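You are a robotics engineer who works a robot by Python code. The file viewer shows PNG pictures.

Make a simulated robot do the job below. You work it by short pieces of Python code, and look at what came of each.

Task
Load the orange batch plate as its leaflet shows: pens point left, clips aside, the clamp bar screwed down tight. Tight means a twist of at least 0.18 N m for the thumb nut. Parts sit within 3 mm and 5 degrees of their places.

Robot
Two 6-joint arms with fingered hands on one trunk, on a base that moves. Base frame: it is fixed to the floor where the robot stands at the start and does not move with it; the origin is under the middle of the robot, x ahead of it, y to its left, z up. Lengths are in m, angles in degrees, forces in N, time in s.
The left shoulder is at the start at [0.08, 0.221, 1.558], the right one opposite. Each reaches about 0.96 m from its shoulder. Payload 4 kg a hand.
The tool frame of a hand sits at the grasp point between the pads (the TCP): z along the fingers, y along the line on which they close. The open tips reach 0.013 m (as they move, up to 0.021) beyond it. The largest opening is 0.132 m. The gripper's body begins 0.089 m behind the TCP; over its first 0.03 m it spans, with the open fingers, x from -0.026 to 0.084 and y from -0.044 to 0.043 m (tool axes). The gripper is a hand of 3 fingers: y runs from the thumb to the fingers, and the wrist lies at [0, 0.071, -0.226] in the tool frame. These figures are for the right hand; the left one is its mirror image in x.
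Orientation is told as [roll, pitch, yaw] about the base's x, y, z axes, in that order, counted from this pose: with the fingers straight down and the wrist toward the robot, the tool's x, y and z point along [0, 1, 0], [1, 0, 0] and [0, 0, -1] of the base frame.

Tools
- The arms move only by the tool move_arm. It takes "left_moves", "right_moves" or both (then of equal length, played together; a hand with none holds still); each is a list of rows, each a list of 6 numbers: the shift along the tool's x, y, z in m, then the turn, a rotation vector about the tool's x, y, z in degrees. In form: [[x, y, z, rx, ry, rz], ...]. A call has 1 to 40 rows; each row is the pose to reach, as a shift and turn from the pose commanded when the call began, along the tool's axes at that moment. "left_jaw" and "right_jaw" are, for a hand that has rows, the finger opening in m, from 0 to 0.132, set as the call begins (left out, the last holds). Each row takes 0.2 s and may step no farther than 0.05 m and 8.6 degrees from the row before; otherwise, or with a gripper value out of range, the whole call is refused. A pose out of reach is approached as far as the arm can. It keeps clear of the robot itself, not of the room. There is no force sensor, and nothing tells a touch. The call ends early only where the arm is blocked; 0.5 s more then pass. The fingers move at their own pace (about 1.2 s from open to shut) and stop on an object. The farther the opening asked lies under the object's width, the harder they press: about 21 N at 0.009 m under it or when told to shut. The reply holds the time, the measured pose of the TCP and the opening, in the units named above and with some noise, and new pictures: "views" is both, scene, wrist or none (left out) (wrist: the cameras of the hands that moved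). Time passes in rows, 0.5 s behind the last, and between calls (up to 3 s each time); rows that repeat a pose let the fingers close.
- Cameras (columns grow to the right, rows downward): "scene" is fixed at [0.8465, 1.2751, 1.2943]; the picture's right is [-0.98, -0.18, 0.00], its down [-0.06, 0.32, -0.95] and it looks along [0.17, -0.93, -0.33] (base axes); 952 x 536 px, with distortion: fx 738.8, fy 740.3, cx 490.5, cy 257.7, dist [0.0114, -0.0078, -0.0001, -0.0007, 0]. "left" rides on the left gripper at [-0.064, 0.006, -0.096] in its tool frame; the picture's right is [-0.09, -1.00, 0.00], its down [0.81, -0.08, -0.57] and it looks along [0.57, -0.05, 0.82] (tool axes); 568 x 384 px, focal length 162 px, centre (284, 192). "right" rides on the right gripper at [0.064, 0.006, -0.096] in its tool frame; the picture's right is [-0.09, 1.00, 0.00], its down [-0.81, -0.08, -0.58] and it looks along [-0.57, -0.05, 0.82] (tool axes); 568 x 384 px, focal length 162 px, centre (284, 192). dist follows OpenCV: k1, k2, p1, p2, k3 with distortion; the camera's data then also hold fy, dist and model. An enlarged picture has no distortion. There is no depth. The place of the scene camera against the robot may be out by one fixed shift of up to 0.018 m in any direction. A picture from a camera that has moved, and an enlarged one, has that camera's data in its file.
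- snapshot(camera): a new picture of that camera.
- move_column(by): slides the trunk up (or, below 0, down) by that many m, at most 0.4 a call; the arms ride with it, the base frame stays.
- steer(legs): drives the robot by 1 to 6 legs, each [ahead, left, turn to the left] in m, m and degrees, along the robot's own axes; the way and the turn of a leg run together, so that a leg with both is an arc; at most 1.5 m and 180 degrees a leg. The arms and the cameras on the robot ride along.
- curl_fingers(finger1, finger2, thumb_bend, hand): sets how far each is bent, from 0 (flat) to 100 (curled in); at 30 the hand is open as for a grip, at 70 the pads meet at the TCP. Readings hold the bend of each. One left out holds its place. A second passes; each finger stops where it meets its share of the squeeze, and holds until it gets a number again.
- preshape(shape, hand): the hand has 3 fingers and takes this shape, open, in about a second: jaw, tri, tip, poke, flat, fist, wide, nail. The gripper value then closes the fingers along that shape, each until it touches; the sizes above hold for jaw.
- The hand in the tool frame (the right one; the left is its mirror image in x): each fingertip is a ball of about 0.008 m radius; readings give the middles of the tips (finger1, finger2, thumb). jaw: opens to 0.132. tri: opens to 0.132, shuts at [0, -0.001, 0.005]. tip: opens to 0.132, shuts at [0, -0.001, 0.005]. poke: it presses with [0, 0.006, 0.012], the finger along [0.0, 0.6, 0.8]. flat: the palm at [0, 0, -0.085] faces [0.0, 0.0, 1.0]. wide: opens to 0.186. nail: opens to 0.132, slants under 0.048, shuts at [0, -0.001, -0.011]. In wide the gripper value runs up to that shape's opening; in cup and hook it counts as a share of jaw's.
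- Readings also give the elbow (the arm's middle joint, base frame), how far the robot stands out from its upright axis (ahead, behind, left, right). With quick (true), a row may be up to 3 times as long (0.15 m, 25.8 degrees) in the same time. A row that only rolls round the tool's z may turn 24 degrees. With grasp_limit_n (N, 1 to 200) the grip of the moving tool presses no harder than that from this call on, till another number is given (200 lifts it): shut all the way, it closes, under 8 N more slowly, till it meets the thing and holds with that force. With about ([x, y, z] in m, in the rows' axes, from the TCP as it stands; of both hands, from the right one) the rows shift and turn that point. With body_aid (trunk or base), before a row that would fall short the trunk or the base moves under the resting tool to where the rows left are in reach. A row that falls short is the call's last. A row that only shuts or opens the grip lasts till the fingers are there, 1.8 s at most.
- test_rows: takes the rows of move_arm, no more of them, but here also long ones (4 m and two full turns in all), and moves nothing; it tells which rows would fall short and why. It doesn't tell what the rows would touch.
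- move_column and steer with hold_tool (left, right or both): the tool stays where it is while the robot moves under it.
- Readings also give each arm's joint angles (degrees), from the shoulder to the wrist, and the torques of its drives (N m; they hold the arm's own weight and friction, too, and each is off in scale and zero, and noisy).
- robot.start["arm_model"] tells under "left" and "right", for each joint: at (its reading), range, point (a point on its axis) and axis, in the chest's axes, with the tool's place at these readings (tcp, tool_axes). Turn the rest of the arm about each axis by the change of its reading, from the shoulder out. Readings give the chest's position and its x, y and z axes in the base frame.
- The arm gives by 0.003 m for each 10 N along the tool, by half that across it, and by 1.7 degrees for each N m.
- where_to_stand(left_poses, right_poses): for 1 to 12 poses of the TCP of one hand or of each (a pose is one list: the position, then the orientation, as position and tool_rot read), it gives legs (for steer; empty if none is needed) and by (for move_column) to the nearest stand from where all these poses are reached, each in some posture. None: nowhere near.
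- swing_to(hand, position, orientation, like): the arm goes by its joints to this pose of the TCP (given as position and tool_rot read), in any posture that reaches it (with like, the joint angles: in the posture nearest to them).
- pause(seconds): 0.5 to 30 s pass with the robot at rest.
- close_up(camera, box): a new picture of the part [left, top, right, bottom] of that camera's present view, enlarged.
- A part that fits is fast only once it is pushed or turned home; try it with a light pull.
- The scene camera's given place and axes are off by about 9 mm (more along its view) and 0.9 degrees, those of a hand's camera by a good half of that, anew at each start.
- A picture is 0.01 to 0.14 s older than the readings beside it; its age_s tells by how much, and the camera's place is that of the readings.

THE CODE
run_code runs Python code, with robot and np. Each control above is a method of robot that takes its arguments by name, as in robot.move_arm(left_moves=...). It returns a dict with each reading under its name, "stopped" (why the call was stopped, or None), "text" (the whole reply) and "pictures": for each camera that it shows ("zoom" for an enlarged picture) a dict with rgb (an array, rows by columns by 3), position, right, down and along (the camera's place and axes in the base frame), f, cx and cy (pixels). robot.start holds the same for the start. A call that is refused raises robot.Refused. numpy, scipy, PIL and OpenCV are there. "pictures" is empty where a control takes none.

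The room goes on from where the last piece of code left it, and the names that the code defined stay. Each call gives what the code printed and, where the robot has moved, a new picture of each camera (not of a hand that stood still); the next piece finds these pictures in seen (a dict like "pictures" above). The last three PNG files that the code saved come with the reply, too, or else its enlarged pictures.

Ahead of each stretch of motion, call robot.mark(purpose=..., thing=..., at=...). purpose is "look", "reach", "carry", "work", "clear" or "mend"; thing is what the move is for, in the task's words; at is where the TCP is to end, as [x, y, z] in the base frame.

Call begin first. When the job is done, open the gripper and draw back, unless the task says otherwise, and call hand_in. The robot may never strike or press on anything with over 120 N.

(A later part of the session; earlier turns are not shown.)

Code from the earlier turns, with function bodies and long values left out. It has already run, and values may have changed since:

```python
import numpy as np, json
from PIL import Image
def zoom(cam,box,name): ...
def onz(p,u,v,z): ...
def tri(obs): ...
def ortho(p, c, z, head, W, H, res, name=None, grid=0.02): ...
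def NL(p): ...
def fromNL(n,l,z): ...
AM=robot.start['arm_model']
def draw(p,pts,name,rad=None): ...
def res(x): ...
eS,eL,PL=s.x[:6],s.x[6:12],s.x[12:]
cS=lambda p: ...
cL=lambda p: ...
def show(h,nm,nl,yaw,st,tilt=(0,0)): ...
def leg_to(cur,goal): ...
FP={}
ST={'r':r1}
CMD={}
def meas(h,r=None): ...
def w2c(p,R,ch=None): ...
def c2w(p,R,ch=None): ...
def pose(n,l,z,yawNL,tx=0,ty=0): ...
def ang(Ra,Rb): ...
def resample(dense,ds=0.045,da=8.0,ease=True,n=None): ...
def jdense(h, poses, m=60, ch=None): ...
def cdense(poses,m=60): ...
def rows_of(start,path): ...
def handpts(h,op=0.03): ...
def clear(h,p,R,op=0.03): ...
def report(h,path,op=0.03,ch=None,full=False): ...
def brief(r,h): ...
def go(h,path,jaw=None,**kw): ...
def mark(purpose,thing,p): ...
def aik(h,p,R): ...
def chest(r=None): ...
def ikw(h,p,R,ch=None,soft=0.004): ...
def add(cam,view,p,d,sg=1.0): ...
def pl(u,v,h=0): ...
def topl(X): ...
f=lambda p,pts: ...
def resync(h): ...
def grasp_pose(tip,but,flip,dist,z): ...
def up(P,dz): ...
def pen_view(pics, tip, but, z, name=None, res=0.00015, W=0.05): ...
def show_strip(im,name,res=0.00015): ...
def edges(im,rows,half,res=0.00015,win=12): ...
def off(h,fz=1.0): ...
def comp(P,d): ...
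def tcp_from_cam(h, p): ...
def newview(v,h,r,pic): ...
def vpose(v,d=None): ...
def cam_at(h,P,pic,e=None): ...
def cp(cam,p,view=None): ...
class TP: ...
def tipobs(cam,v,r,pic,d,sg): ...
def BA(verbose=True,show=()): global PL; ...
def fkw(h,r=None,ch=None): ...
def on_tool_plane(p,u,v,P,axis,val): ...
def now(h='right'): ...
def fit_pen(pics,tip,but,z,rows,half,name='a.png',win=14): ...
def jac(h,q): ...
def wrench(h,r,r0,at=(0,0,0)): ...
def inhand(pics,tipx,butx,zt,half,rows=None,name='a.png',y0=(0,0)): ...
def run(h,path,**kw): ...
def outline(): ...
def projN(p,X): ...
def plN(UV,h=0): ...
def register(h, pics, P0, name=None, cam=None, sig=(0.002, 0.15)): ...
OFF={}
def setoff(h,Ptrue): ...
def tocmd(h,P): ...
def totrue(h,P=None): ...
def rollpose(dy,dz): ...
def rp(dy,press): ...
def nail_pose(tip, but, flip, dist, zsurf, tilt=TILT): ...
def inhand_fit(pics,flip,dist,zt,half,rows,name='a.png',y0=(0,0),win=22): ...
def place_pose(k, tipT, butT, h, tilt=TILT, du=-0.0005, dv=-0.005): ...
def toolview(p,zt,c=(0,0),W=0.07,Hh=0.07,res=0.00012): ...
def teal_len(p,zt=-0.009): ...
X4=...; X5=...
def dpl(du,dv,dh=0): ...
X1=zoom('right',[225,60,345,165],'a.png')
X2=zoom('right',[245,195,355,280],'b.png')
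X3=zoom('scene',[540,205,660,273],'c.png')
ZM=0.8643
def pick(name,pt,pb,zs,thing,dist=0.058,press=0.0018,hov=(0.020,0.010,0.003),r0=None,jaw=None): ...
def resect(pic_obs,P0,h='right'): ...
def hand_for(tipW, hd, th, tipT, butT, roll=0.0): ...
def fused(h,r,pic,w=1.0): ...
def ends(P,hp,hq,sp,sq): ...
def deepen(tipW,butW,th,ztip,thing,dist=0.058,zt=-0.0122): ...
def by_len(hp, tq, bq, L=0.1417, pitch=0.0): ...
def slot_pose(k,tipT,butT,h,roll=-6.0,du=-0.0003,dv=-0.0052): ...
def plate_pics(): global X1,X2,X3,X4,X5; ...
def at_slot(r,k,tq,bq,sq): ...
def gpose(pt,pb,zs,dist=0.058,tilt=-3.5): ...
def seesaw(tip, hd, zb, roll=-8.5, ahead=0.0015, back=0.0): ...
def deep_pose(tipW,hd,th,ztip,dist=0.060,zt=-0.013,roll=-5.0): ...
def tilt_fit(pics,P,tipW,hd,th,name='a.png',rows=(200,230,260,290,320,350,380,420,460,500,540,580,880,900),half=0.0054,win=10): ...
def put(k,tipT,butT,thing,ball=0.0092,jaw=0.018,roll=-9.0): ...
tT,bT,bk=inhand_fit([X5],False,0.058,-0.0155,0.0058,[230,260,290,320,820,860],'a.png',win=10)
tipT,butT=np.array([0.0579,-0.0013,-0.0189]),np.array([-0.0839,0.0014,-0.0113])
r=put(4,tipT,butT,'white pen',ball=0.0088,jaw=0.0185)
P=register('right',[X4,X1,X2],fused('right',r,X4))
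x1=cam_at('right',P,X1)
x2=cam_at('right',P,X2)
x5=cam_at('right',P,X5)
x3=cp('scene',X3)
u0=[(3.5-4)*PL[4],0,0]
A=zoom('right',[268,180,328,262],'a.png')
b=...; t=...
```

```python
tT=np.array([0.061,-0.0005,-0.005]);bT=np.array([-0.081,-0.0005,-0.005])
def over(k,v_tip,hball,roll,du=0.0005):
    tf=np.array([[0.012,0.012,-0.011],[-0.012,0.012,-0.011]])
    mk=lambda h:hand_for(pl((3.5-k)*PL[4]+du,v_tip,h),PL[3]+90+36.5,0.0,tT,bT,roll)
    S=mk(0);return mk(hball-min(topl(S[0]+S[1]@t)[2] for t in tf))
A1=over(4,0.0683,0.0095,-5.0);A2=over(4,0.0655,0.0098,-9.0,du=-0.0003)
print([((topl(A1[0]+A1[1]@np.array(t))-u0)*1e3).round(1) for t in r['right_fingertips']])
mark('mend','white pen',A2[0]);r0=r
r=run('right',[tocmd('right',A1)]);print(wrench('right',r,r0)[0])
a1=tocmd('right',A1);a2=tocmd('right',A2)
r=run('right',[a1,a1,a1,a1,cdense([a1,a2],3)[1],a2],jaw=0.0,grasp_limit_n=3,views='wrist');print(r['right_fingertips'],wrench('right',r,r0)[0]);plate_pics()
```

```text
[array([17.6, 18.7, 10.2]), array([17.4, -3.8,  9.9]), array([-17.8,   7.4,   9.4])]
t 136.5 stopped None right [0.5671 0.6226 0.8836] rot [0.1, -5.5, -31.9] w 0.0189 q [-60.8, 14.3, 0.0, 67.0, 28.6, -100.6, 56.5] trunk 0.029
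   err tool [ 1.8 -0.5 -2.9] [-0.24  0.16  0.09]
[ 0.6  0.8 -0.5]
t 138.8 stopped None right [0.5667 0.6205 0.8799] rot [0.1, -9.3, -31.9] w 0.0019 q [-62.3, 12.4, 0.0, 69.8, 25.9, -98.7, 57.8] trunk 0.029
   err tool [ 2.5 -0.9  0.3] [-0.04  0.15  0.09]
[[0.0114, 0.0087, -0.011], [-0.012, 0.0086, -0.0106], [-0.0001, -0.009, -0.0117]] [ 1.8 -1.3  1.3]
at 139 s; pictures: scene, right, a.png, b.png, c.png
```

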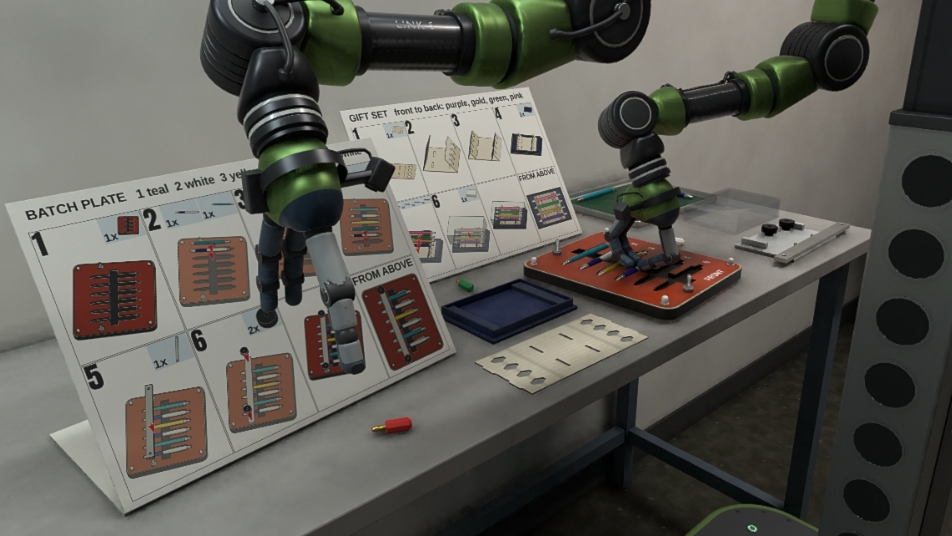

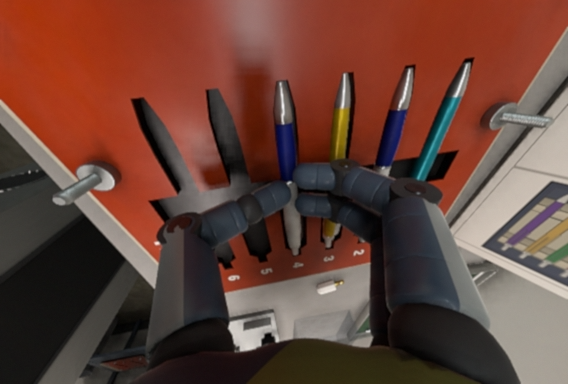

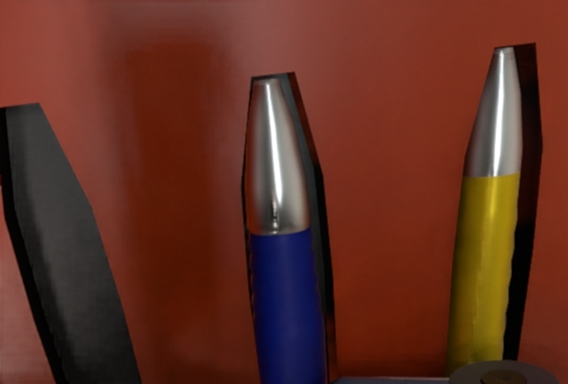

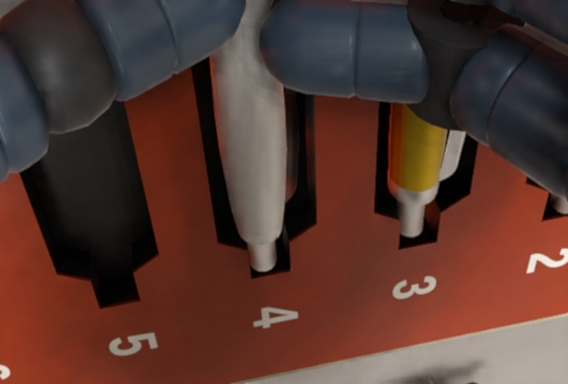

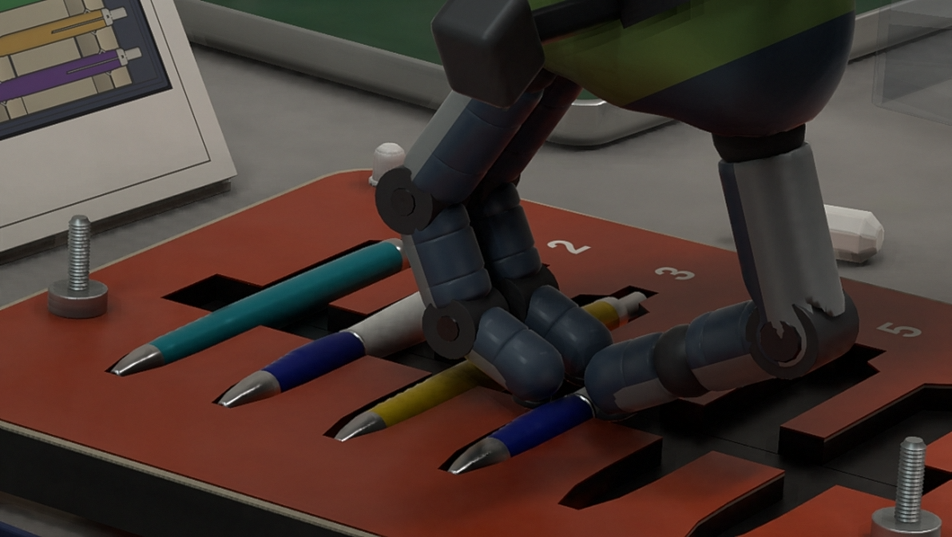

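```python
P=register('right',[X4,X1,X2],fused('right',r,X4));setoff('right',P);print(NL(OFF['right'][0]))
x1=cam_at('right',P,X1);x2=cam_at('right',P,X2);x5=cam_at('right',P,X5);x3=cp('scene',X3)
for nm,hq,sq in [('tip',(266,81),(451,471)),('junc',(280,232),(497,451))]:
    X,e=tri([(x1,*hq),(x3,*sq)]);print(nm,((topl(X)-u0)*1e3).round(1),e)
print('balls',[((topl(P[0]+P[1]@np.array(t))-u0)*1e3).round(1) for t in r['right_fingertips']])
A=zoom('right',[268,195,348,262],'a.png');Image.fromarray((255*(A['rgb']/255)**0.5).astype(np.uint8)).resize((1136,768),Image.BICUBIC).save('a.png')
im,bk=ortho(x2,pl(0.017,-0.045)[:2],PL[2]-0.0007,PL[3],0.085,0.10,0.0001);Image.fromarray((255*(im/255)**0.5).astype(np.uint8)).save('b.png')
```

```text
register: n 301 inl 275 med 0.12 d mm [0.19 1.45 0.65] deg [ 0.03  0.36 -0.2 ]
[-0.0019  0.003   0.0005]
tip [-0.9 67.7  0.3] [3.4089547976220665e-05, 3.408954797612003e-05]
junc [-1.2 48.2 -0.1] [0.000347006061089159, 0.00034700606108911187]
balls [array([ 8. , 18.3, 10.2]), array([ 7.9, -5.1,  9.9]), array([-9.6,  6.9,  8.2])]
at 139 s; pictures: a.png, b.png
```

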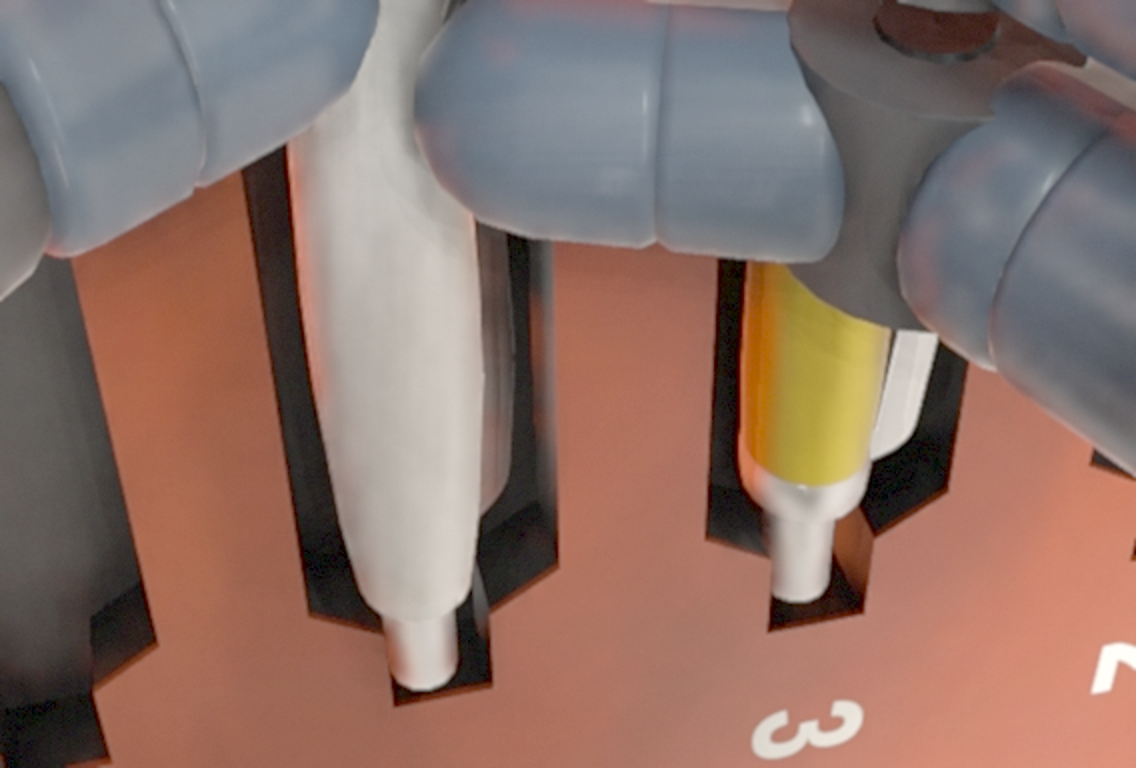

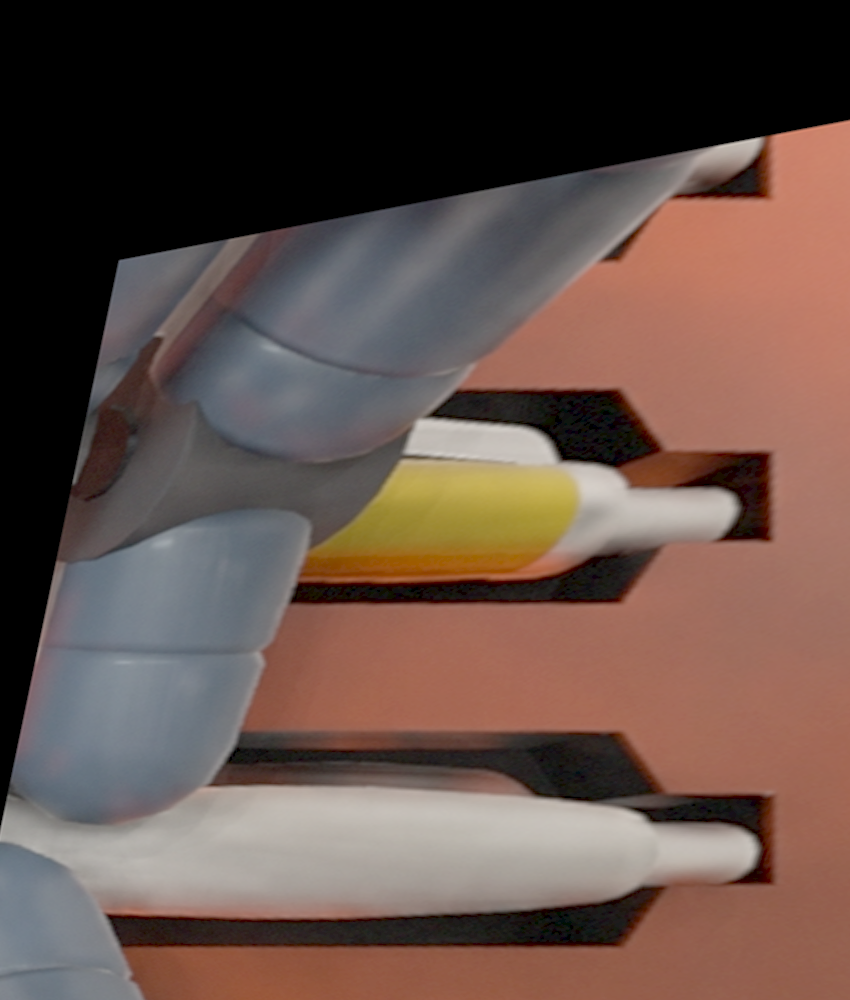

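```python
c=CMD['right'];mark('clear','white pen',c[0]+[0,0,0.004])
r=go('right',[up(c,0.001),up(c,0.0035)],jaw=0.0185,views='wrist');plate_pics()
P=register('right',[X4,X1,X2],fused('right',r,X4));setoff('right',P);print(NL(OFF['right'][0]));x2=cam_at('right',P,X2)
im,bk=ortho(x2,pl(0.017,-0.045)[:2],PL[2]-0.0007,PL[3],0.085,0.10,0.0001);Image.fromarray((255*(im/255)**0.5).astype(np.uint8)).save('a.png')
```

```text
t 139.9 stopped None right [0.5654 0.6177 0.8846] rot [-0.1, -9.2, -31.8] w 0.0173 q [-62.4, 12.1, 0.0, 70.6, 25.8, -99.3, 58.1] trunk 0.029
   err tool [-0.2 -2.2 -1.1] [ 0.06 -0.03 -0.01]
register: n 318 inl 284 med 0.121 d mm [-1.21  0.43 -1.03] deg [-0.21  0.14 -0.21]
[-0.0028  0.0006 -0.0008]
at 140 s; pictures: scene, right, b.png, c.png, a.png
```

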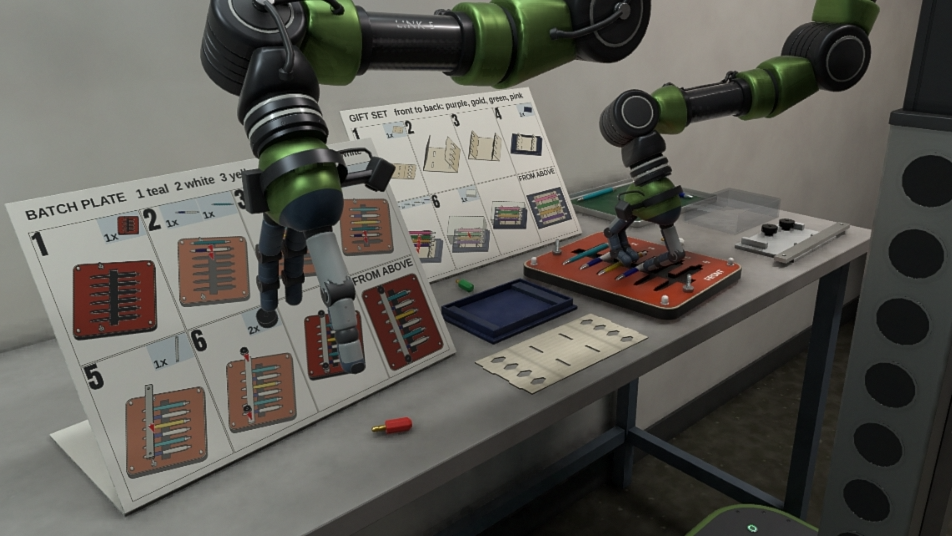

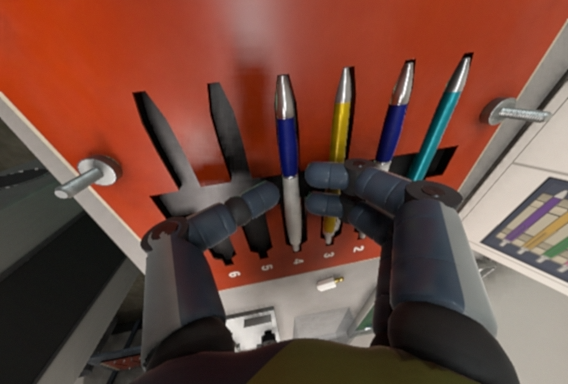

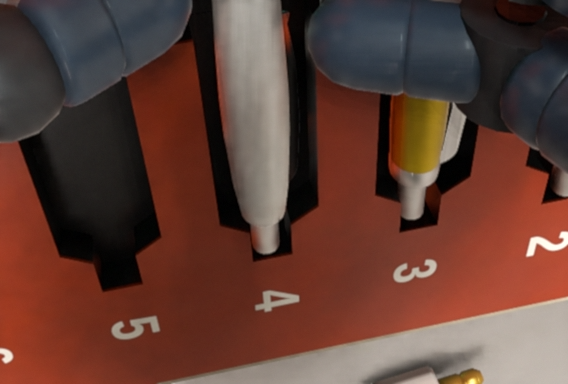

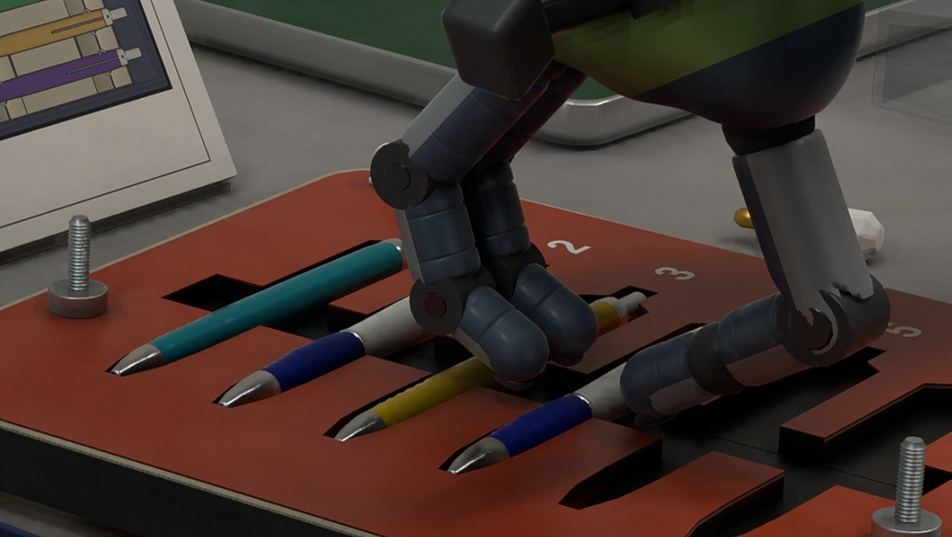

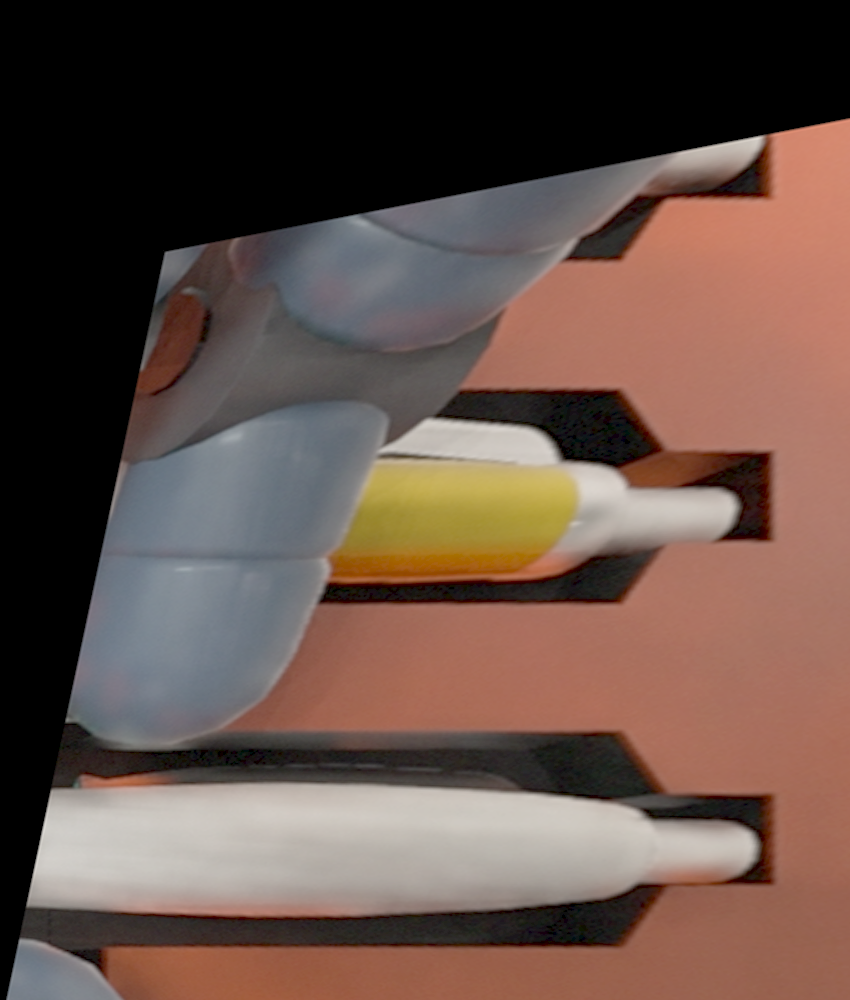

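```python
x1=cam_at('right',P,X1);x5=cam_at('right',P,X5);x3=cp('scene',X3)
t,b,bk=fit_pen([x1,x2,x5],pl(u0[0]-0.001,0.0678,-0.0007),pl(u0[0]-0.001,-0.0742,-0.0007),PL[2]-0.0007,[230,260,290,320,350,780,820,860],0.0058,'a.png',win=9);print((topl(t)-u0)*1e3,(topl(b)-u0)*1e3)
B=zoom('scene',[605,250,665,284],'b.png');b_=cp('scene',B)
pts=[pl(u0[0]-0.001,v,-0.0007+dz) for v,rr in [(0.0478,0.005),(0.030,0.0063),(0.0098,0.0055),(-0.005,0.0061),(-0.015,0.0064),(-0.025,0.0064)] for dz in (rr,)]
draw(b_,pts,'b.png')
```

```text
[[230.0, 0.2, 12.1], [260.0, -0.2, 11.7], [290.0, -0.1, 12.0], [320.0, 0.1, 12.3], [350.0, 0.1, 12.3], [780.0, -0.0, 13.1], [820.0, 0.0, 12.5], [860.0, 0.0, 12.0]]
[-0.6469 67.7497 -0.7   ] [ -1.0549 -74.1497  -0.7   ]
at 140 s; pictures: a.png, b.png
```

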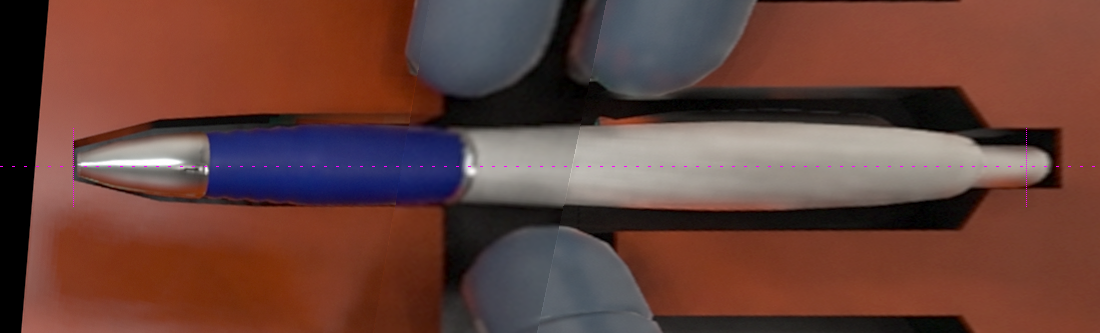

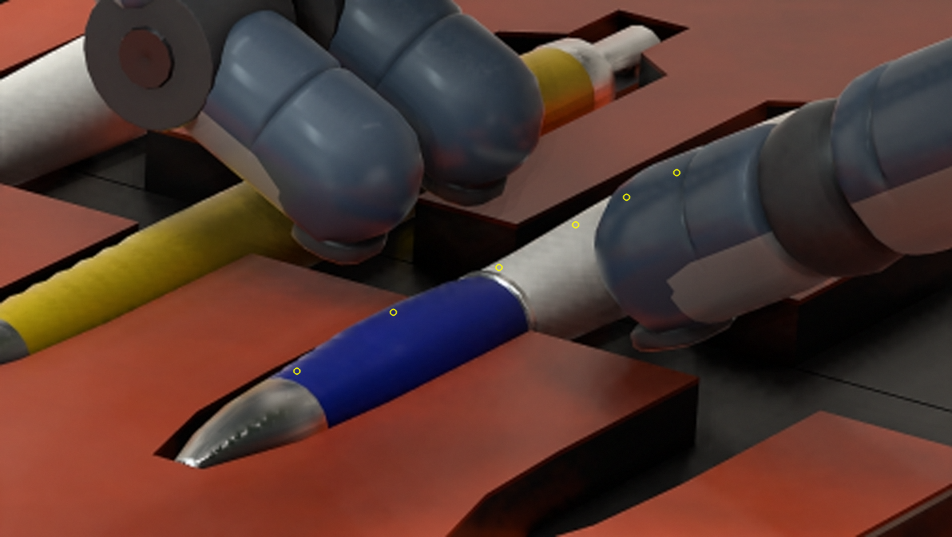

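```python
OFFplate=OFF['right']
for n in (0.81,0.83,0.85,0.87):
    for yaw in (2,-15,-30):
        o=[]
        for l,tx,ty in [(0.29,-3.5,0),(0.365,-3.5,7),(0.29,-6,0)]:
            p=pose(n,l,0.861,yaw,tx,ty);q=ikw('right',*p);w=NL(p[0]+p[1]@np.array([0,0.071,-0.226]))
            o.append((None if q is None else (int(q[3]),int(q[5])),round(w[0],3)))
        print(n,yaw,o)
print([k for k in FP]);print(NL(FP['tFtip']) if 'tFtip' in FP else '')
for tx in (-7,-10,-13):
    R=pose(0,0,0,2,tx)[1];p=fromNL(0.942,0.27,ZM+0.0125)-R@np.array([0,0.074,0.005]);q=ikw('right',p,R);print(tx,NL(p),q,NL(p+R@np.array([0,0.071,-0.226])))
print(AM['right']['range'])
```

```text
0.81 2 [((53, -110), np.float64(0.867)), ((49, -107), np.float64(0.868)), ((57, -109), np.float64(0.857))]
0.81 -15 [((55, -108), np.float64(0.865)), ((54, -104), np.float64(0.858)), ((58, -107), np.float64(0.855))]
0.81 -30 [((57, -105), np.float64(0.859)), ((58, -99), np.float64(0.846)), ((60, -104), np.float64(0.851))]
0.83 2 [((46, -107), np.float64(0.887)), ((42, -104), np.float64(0.888)), ((51, -107), np.float64(0.877))]
0.83 -15 [((48, -106), np.float64(0.885)), ((47, -102), np.float64(0.878)), ((52, -105), np.float64(0.875))]
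0.83 -30 [((50, -103), np.float64(0.879)), ((52, -98), np.float64(0.866)), ((54, -102), np.float64(0.871))]
0.85 2 [((37, -104), np.float64(0.907)), ((31, -100), np.float64(0.908)), ((43, -104), np.float64(0.897))]
0.85 -15 [((39, -103), np.float64(0.905)), ((39, -99), np.float64(0.898)), ((44, -102), np.float64(0.895))]
0.85 -30 [((42, -100), np.float64(0.899)), ((45, -96), np.float64(0.886)), ((47, -100), np.float64(0.891))]
0.87 2 [((22, -97), np.float64(0.927)), (None, np.float64(0.928)), ((33, -100), np.float64(0.917))]
0.87 -15 [((26, -97), np.float64(0.925)), ((25, -93), np.float64(0.918)), ((35, -99), np.float64(0.915))]
0.87 -30 [((32, -96), np.float64(0.919)), ((36, -93), np.float64(0.906)), ((38, -97), np.float64(0.911))]
['barLb', 'barLf', 'barRb', 'barRf', 'capBR', 'hole1', 'hole2', 'pin1', 'pin2', 'tFtip', 'wAtip', 'wBbut', 'wCtip', 'tFbut', 'tNbut', 'tNtip', 'wBtip', 'wCbut', 'yTip', 'wAbut']
[0.9261 0.3448 0.8702]
-7 [0.868  0.2674 0.8727] [  -5.0193   28.2659    0.       43.4654    1.8119 -104.7967    2.7481] [0.9109 0.2689 1.1057]
-10 [0.8683 0.2674 0.8689] [  -5.0887   25.4802    0.       47.6999    1.71   -103.2464    2.8259] [0.899  0.2685 1.1038]
-13 [0.8688 0.2674 0.865 ] [  -5.1608   22.9996    0.       51.1934    1.5983 -101.2605    2.8942] [0.8871 0.2681 1.1012]
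[[-107.0, 107.0], [-66.0, 124.0], [0.0, 0.0], [2.0, 147.0], [-164.0, 164.0], [-115.0, 115.0], [-172.0, 172.0]]
at 140 s; pictures: none, as the robot has not moved
```

```python
pt=np.r_[FP['tFtip'][:2],ZM+0.0054];pb=np.r_[FP['tFbut'][:2],ZM+0.0054];d=NL(pt-pb);hd=np.degrees(np.arctan2(d[1],d[0]));print(NL(pt),NL(pb),hd)
FR=np.array([0,0.074,0.005])
def rake(tip,hd,behind,zb,lean=-8.0,along=0.075):
    a=np.radians(hd);d=fromNL(np.cos(a),np.sin(a),0);nb=fromNL(np.sin(a),-np.cos(a),0);R=pose(0,0,0,hd-90,lean)[1]
    return np.r_[(tip-d*along+nb*behind)[:2],ZM+zb]-R@FR,R
H=rake(pt,hd,0.008,0.036,-9.0);print(NL(H[0]),ikw('right',*H))
c=CMD['right'];OFF0=(fromNL(-0.001,0.001,0.001),np.eye(3));OFF['right']=OFF0;Hc=tocmd('right',H);OFF['right']=OFFplate
vias=[up(c,0.006),up(c,0.020),pose(0.64,0.56,0.922,2,-14),pose(0.745,0.43,0.925,0,-18),pose(0.835,0.31,0.912,1,-13),Hc]
path=[up(c,0.006)]+resample(jdense('right',vias),ease=True,da=8.3,ds=0.047)
report('right',path,full=True)
print(robot.test_rows(right_moves=rows_of(c,path))['text'])
```

```text
[0.9261 0.3448 0.8697] [0.9315 0.203  0.8697] 92.19829332552494
[0.8631 0.2673 0.8937] [  -5.1103   23.2339    0.       55.5661    1.718  -109.8668    2.8375]
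[0.568 0.618 0.89 ] [-0. -9.  5.] [ -62.   12.    0.   71.   26. -100.   58.]
[0.571 0.616 0.91 ] [  0. -10.   5.] [ -61.   11.    0.   76.   26. -104.   59.]
[0.605 0.59  0.92 ] [  0. -12.   4.] [ -57.    9.    0.   81.   23. -106.   56.]
[0.639 0.561 0.922] [  0. -14.   2.] [ -52.    7.    0.   83.   21. -107.   53.]
[0.67  0.53  0.924] [ -0. -15.   1.] [ -47.    6.    0.   85.   18. -108.   49.]
[0.699 0.496 0.924] [ -0. -17.   0.] [ -41.    5.    0.   86.   16. -109.   43.]
[0.725 0.461 0.925] [ -0. -17.   0.] [ -35.    5.    0.   87.   14. -110.   37.]
[0.749 0.424 0.925] [ -0. -18.  -0.] [ -29.    4.    0.   87.   11. -111.   31.]
[0.776 0.388 0.923] [ -0. -17.   0.] [ -23.    6.    0.   85.    9. -112.   25.]
[0.804 0.354 0.919] [ -0. -16.   0.] [ -17.   10.    0.   80.    7. -112.   18.]
[0.83  0.319 0.913] [ -0. -14.   1.] [ -12.   14.    0.   73.    5. -113.   12.]
[0.853 0.283 0.901] [ -0. -11.   2.] [  -7.   20.    0.   63.    3. -111.    6.]
[0.864 0.266 0.893] [-0. -9.  2.] [  -5.   23.    0.   55.    2. -110.    3.]
right 13 rows, joint margin 2.1 {'wall': 0.019, 'leaf2': 0.064, 'leaf1': 0.296, 'box': 0.086, 'nuts': 0.135, 'studs': 0.051}
every row is in reach
right fingertips at the last pose, as now bent (base frame): [[0.872, -0.297, 0.906], [0.858, -0.317, 0.906], [0.836, -0.288, 0.902]]
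at 140 s; pictures: scene
```

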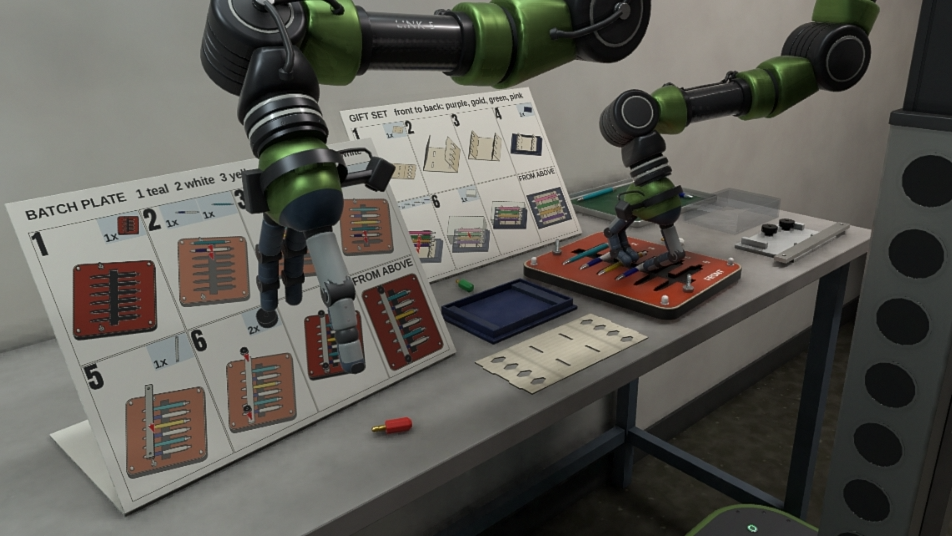

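```python
vias=[up(c,0.006),up(c,0.020),pose(0.64,0.56,0.92,2,-14),pose(0.745,0.43,0.922,0,-19),pose(0.835,0.31,0.908,1,-14),Hc]
path=[up(c,0.006)]+resample(jdense('right',vias),ease=True,da=8.3,ds=0.047);report('right',path)
mark('reach','teal pen',H[0]-[0,0,0.023])
r=run('right',path);OFF['right']=OFF0
r=robot.curl_fingers(finger1=30,finger2=30,hand='right');ST['r']=r;print(r['right_fingertips'],r['right_bend'],r['stopped'])
Z1=zoom('right',[300,40,480,250],'a.png');Z2=zoom('scene',[560,165,660,221],'b.png');Z0=robot.snapshot(camera='right')['pictures']['right']
```

```text
right 13 rows, joint margin 3.5 {'wall': 0.019, 'leaf2': 0.064, 'leaf1': 0.296, 'box': 0.083, 'nuts': 0.132, 'studs': 0.051}
t 143.1 stopped None right [0.8616 0.2663 0.8938] rot [0.0, -8.9, -34.3] w 0.0182 q [-5.3, 22.5, 0.0, 57.3, 1.7, -110.8, 2.9] trunk 0.029
   err tool [ 0.1 -2.3 -1.5] [ 0.1  0.  -0. ]
[[0.0128, 0.026, -0.0068], [-0.0121, 0.0257, -0.0067], [0.0011, -0.0178, -0.012]] [63.0, 63.0, 49.0] None
at 145 s; pictures: scene, right, a.png, b.png
```

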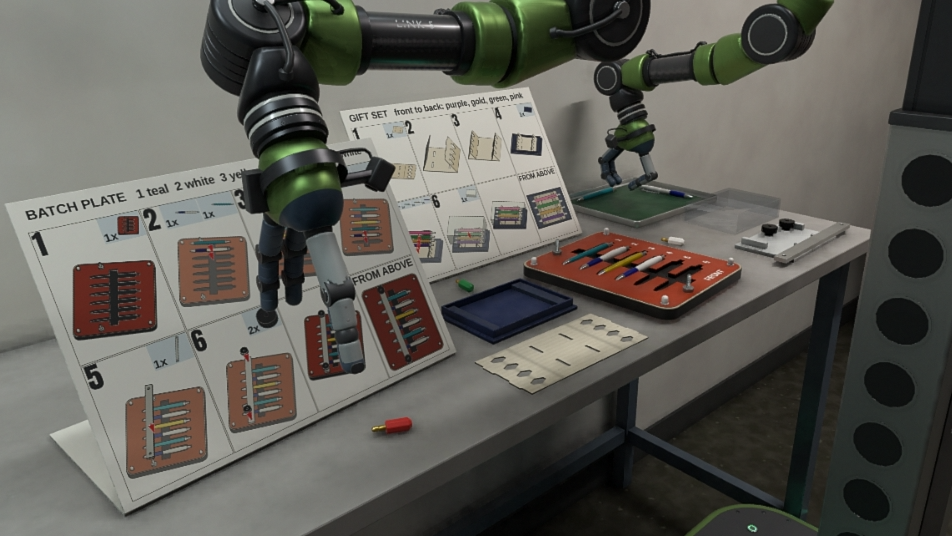

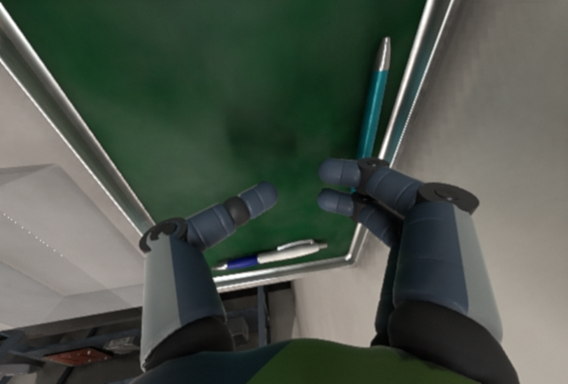

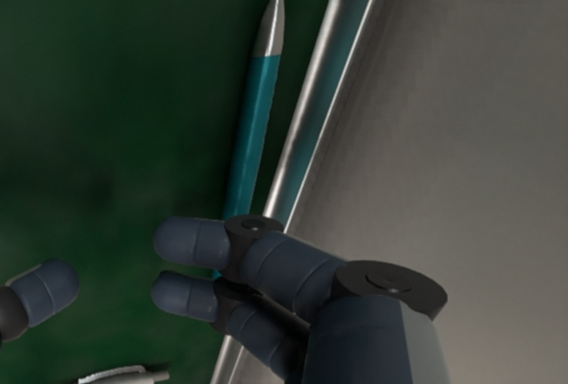

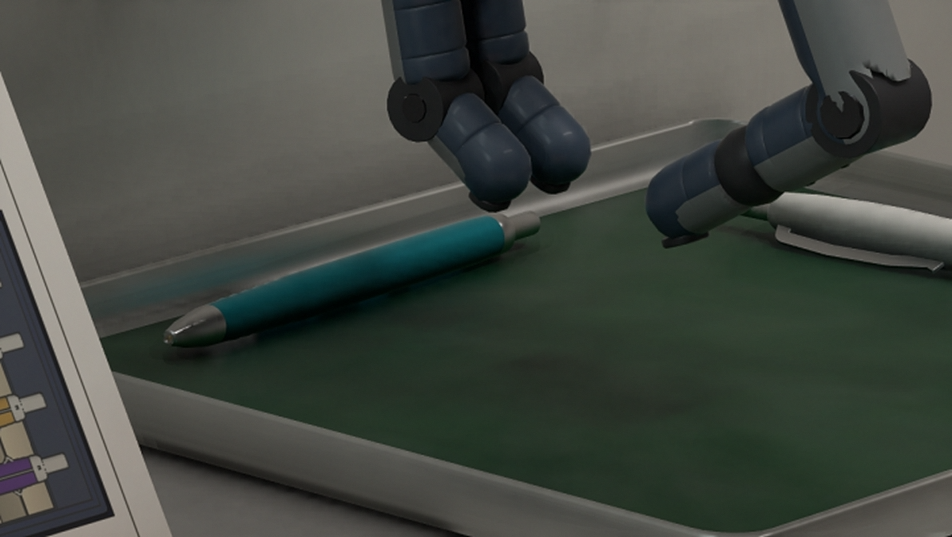

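```python
P=fused('right',r,Z1);print(NL(P[0]),NL(totrue('right')[0]))
z1=cam_at('right',P,Z1);z0=cam_at('right',P,Z0);s2=cp('scene',Z2)
for nm,a,b in [('tip',(z0,387,38),(s2,168,338)),('junc',(z1,266,56),(s2,218,321))]:
    X,e=tri([a,b]);print(nm,NL(X),e)
pt3,pb3,bk=fit_pen([z1,z0],pt,pb,ZM+0.0054,[230,260,290,320,350,380,420,460],0.0054,'a.png',win=14);print(NL(pt3),NL(pb3))
for q in [(374,5),(330,115),(288,225)]: print('rim',NL(onz(z1,*q,0.876)))
for q in [(328,5),(294,115),(263,212)]: print('mat edge',NL(onz(z1,*q,ZM)))
r=go('right',[CMD['right']],grasp_limit_n=200);print(r['right_fingertips'],r['right_bend'],r['right_shape'])
```

```text
[0.8623 0.2672 0.8937] [0.8631 0.2673 0.8937]
tip [0.9259 0.345  0.8706] [0.0007679813066079099, 0.0007679813066080362]
junc [0.9249 0.3293 0.872 ] [0.0011661795242201834, 0.0011661795242200253]
[[230.0, -0.1, 12.0], [260.0, -0.1, 12.3], [290.0, 0.1, 12.3], [320.0, 0.1, 12.4], [350.0, 0.3, 12.2], [380.0, 0.1, 12.6], [420.0, -0.0, 12.9], [460.0, 0.0, 12.8]]
[0.9274 0.3448 0.8697] [0.9322 0.203  0.8697]
rim [0.9579 0.3414 0.876 ]
rim [0.9562 0.3096 0.876 ]
rim [0.9547 0.2634 0.876 ]
mat edge [0.9509 0.3433 0.8643]
mat edge [0.9503 0.3089 0.8643]
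mat edge [0.949  0.2659 0.8643]
t 145.5 stopped None right [0.8621 0.2665 0.894 ] rot [-0.1, -8.8, -34.3] w 0.0414 q [-5.3, 22.6, 0.0, 57.3, 1.6, -110.8, 3.0] trunk 0.029
   err tool [ 0.2 -1.8 -1.6] [ 0.2 -0.1 -0. ]
[[0.0126, 0.0361, -0.0003], [-0.0122, 0.0355, 0.0003], [0.0011, -0.0178, -0.012]] [54.0, 54.0, 49.0] fingers
at 145 s; pictures: scene, right, a.png
```

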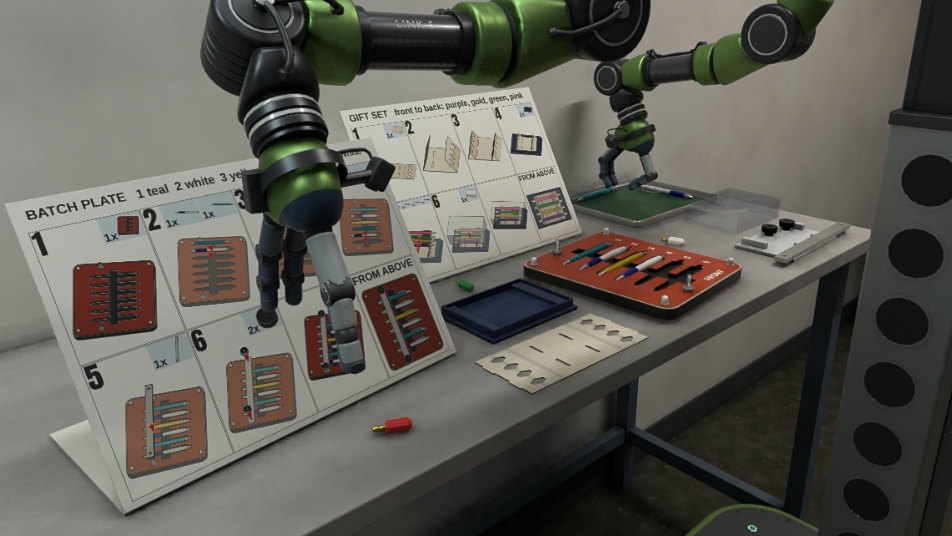

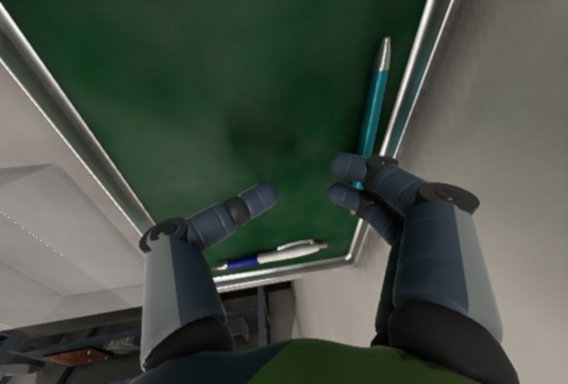

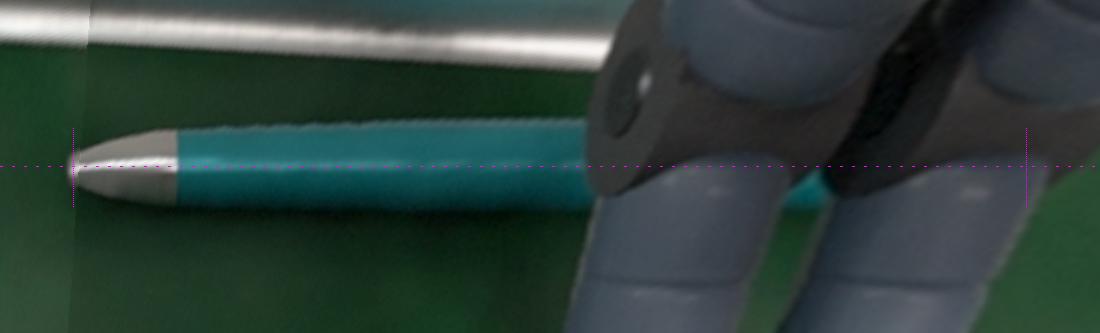

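```python
r=robot.curl_fingers(finger1=30,finger2=30,hand='right');ST['r']=r;print(r['time_s'],r['right_fingertips'],r['right_bend'],r['stopped'])
Z1=zoom('right',[310,90,440,250],'a.png');Z2=zoom('scene',[560,165,660,221],'b.png')
```

```text
147.0 [[0.0116, 0.0579, 0.0071], [-0.012, 0.0574, 0.0062], [0.0011, -0.0178, -0.012]] [40.0, 40.0, 49.0] None
at 147 s; pictures: scene, right, a.png, b.png
```

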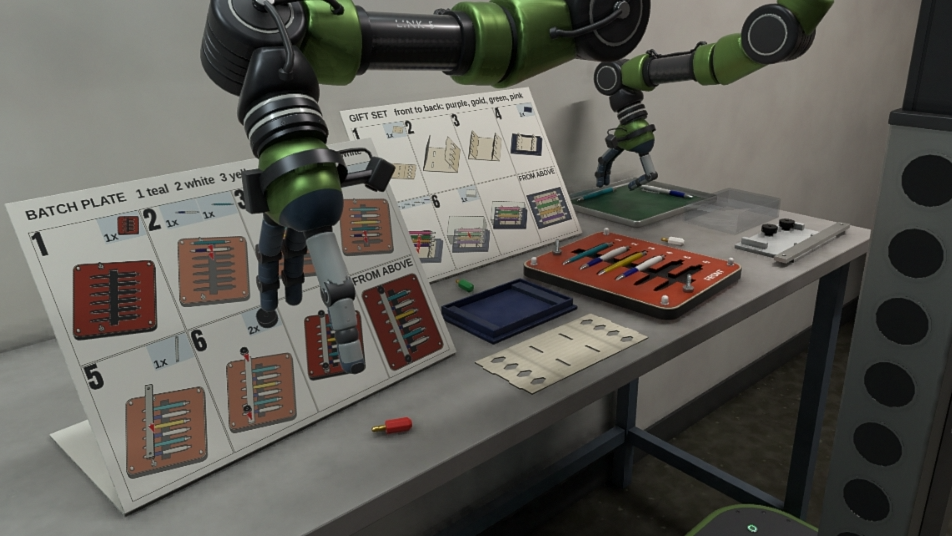

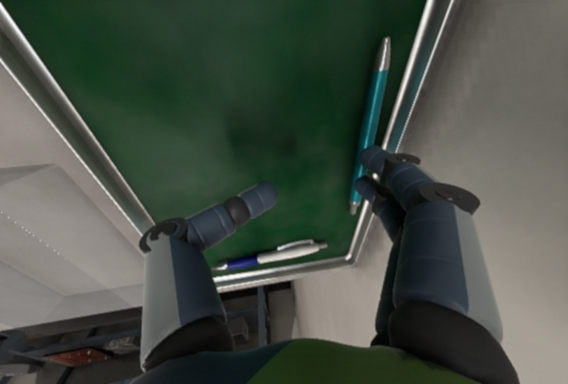

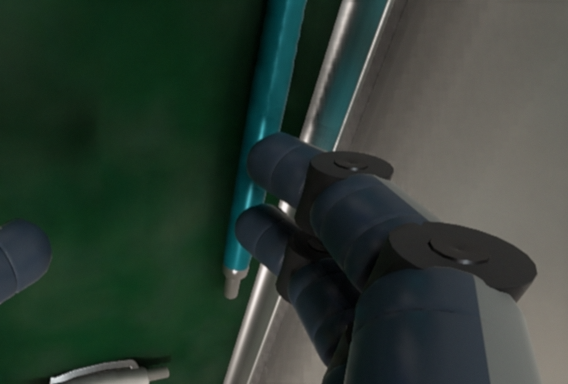

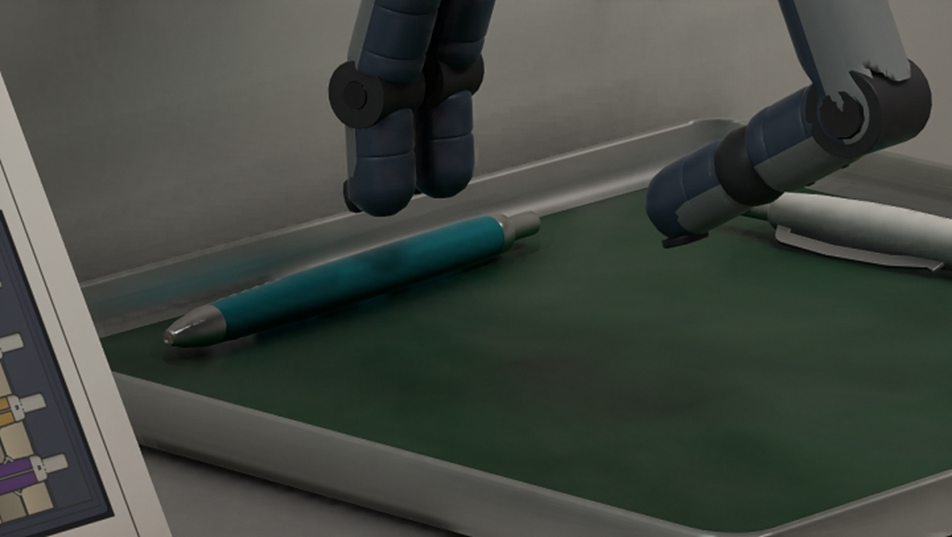

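```python
P=fused('right',r,Z1);setoff('right',P);z1=cam_at('right',P,Z1);s2=cp('scene',Z2)
Xb,e=tri([(z1,231,293),(s2,534,221)]);print('but',NL(Xb),e);print(NL(onz(z1,231,293,ZM+0.0054)))
pt=fromNL(0.9266,0.3448,ZM+0.0054);pb=fromNL(0.9318,0.203,ZM+0.0054);d=NL(pt-pb);hd=np.degrees(np.arctan2(d[1],d[0]))
A=tocmd('right',rake(pt,hd,0.0122,0.023,-8.0));c=CMD['right']
r=run('right',cdense([c,A],5)[1:],views='wrist');print(r['right_fingertips'],r['right_bend'])
Z1=zoom('right',[310,90,440,250],'a.png');Z2=zoom('scene',[560,165,660,221],'b.png')
P=fused('right',r,Z1);T=[P[0]+P[1]@np.array(t) for t in r['right_fingertips']];print([NL(t) for t in T]);draw(cp('scene',Z2),T,'b.png',0.008)
```

```text
but [0.9311 0.2052 0.8712] [0.001509691313491688, 0.0015096913134918647]
[0.9333 0.2047 0.8697]
t 148.4 stopped None right [0.8675 0.2677 0.8828] rot [0.3, -8.4, -34.3] w 0.0796 q [-5.3, 25.0, 0.0, 51.3, 1.9, -107.7, 2.8] trunk 0.029
   err tool [ 1.1 -1.6 -2.2] [-0.27  0.28 -0.1 ]
[[0.012, 0.0744, 0.0052], [-0.0123, 0.0733, 0.0053], [0.0011, -0.0178, -0.012]] [30.0, 30.0, 49.0]
[array([0.9417, 0.2829, 0.8878]), array([0.9415, 0.2586, 0.8875]), array([0.8484, 0.2684, 0.8915])]
at 148 s; pictures: scene, right, a.png, b.png
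```

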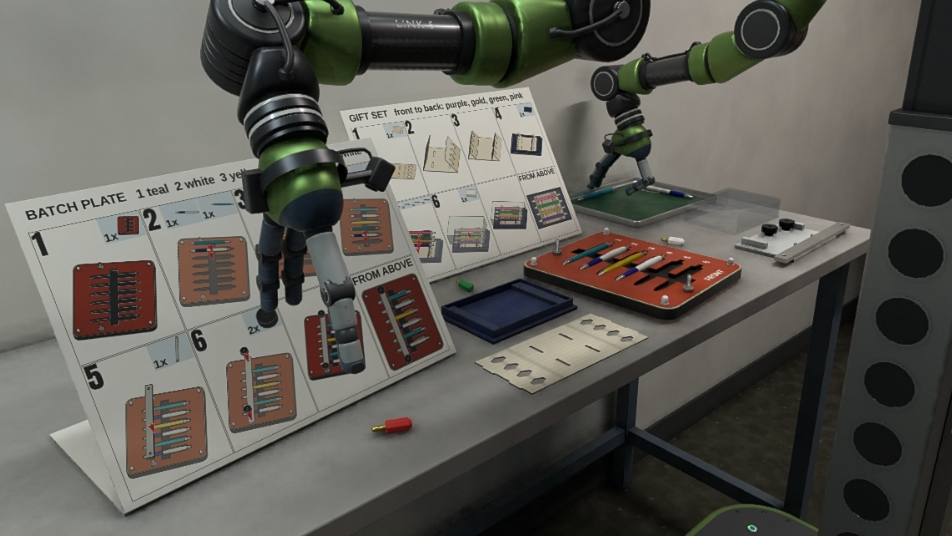

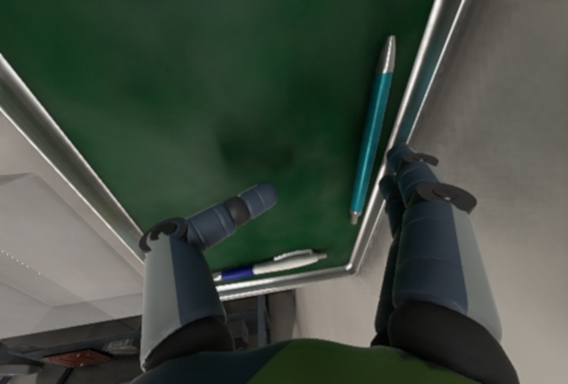

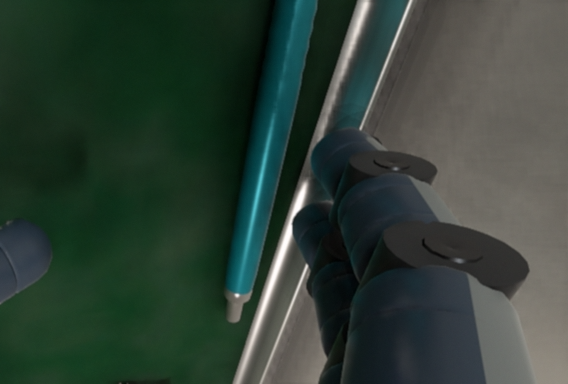

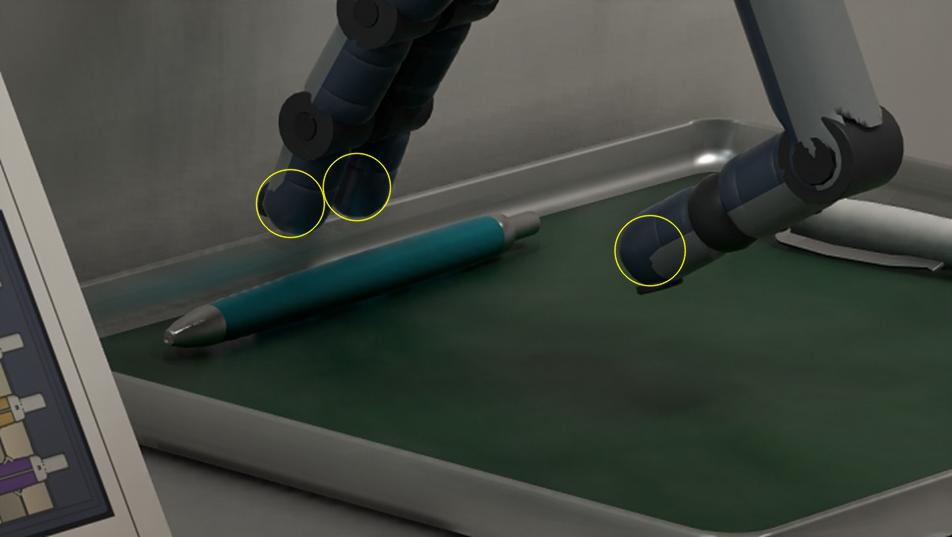

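```python
setoff('right',P)
st=[(12.2,17,-8),(11.8,12.5,-8),(8,12,-8),(-2,12,-7.6),(-16,12,-7),(-32,12,-6.3),(-48,12,-5.6),(-60,12,-5.2),(-66,12,-5)]
pp=[rake(pt,hd,b/1e3,z/1e3,l) for b,z,l in st];report('right',pp)
mark('work','teal pen',pp[-1][0]);r0=r
r=run('right',[tocmd('right',p_) for p_ in pp],views='wrist');print(r['right_fingertips'])
Z1=zoom('right',[300,30,440,250],'a.png');Z2=zoom('scene',[575,170,675,226],'b.png')
```

```text
right 9 rows, joint margin 0.1 {'wall': 0.012, 'leaf2': 0.135, 'leaf1': 0.65, 'box': 0.032, 'nuts': 0.178, 'studs': 0.315}
t 150.7 stopped None right [0.7905 0.266  0.8746] rot [-0.3, -5.0, -34.5] w 0.0796 q [-6.0, 13.1, 0.0, 66.9, 2.4, -114.7, 4.4] trunk 0.029
   err tool [ 2.7 -0.2 -1.1] [-0.14 -0.17  0.02]
[[0.012, 0.0744, 0.0052], [-0.0123, 0.0733, 0.0053], [0.0011, -0.0178, -0.012]]
at 151 s; pictures: scene, right, a.png, b.png
```

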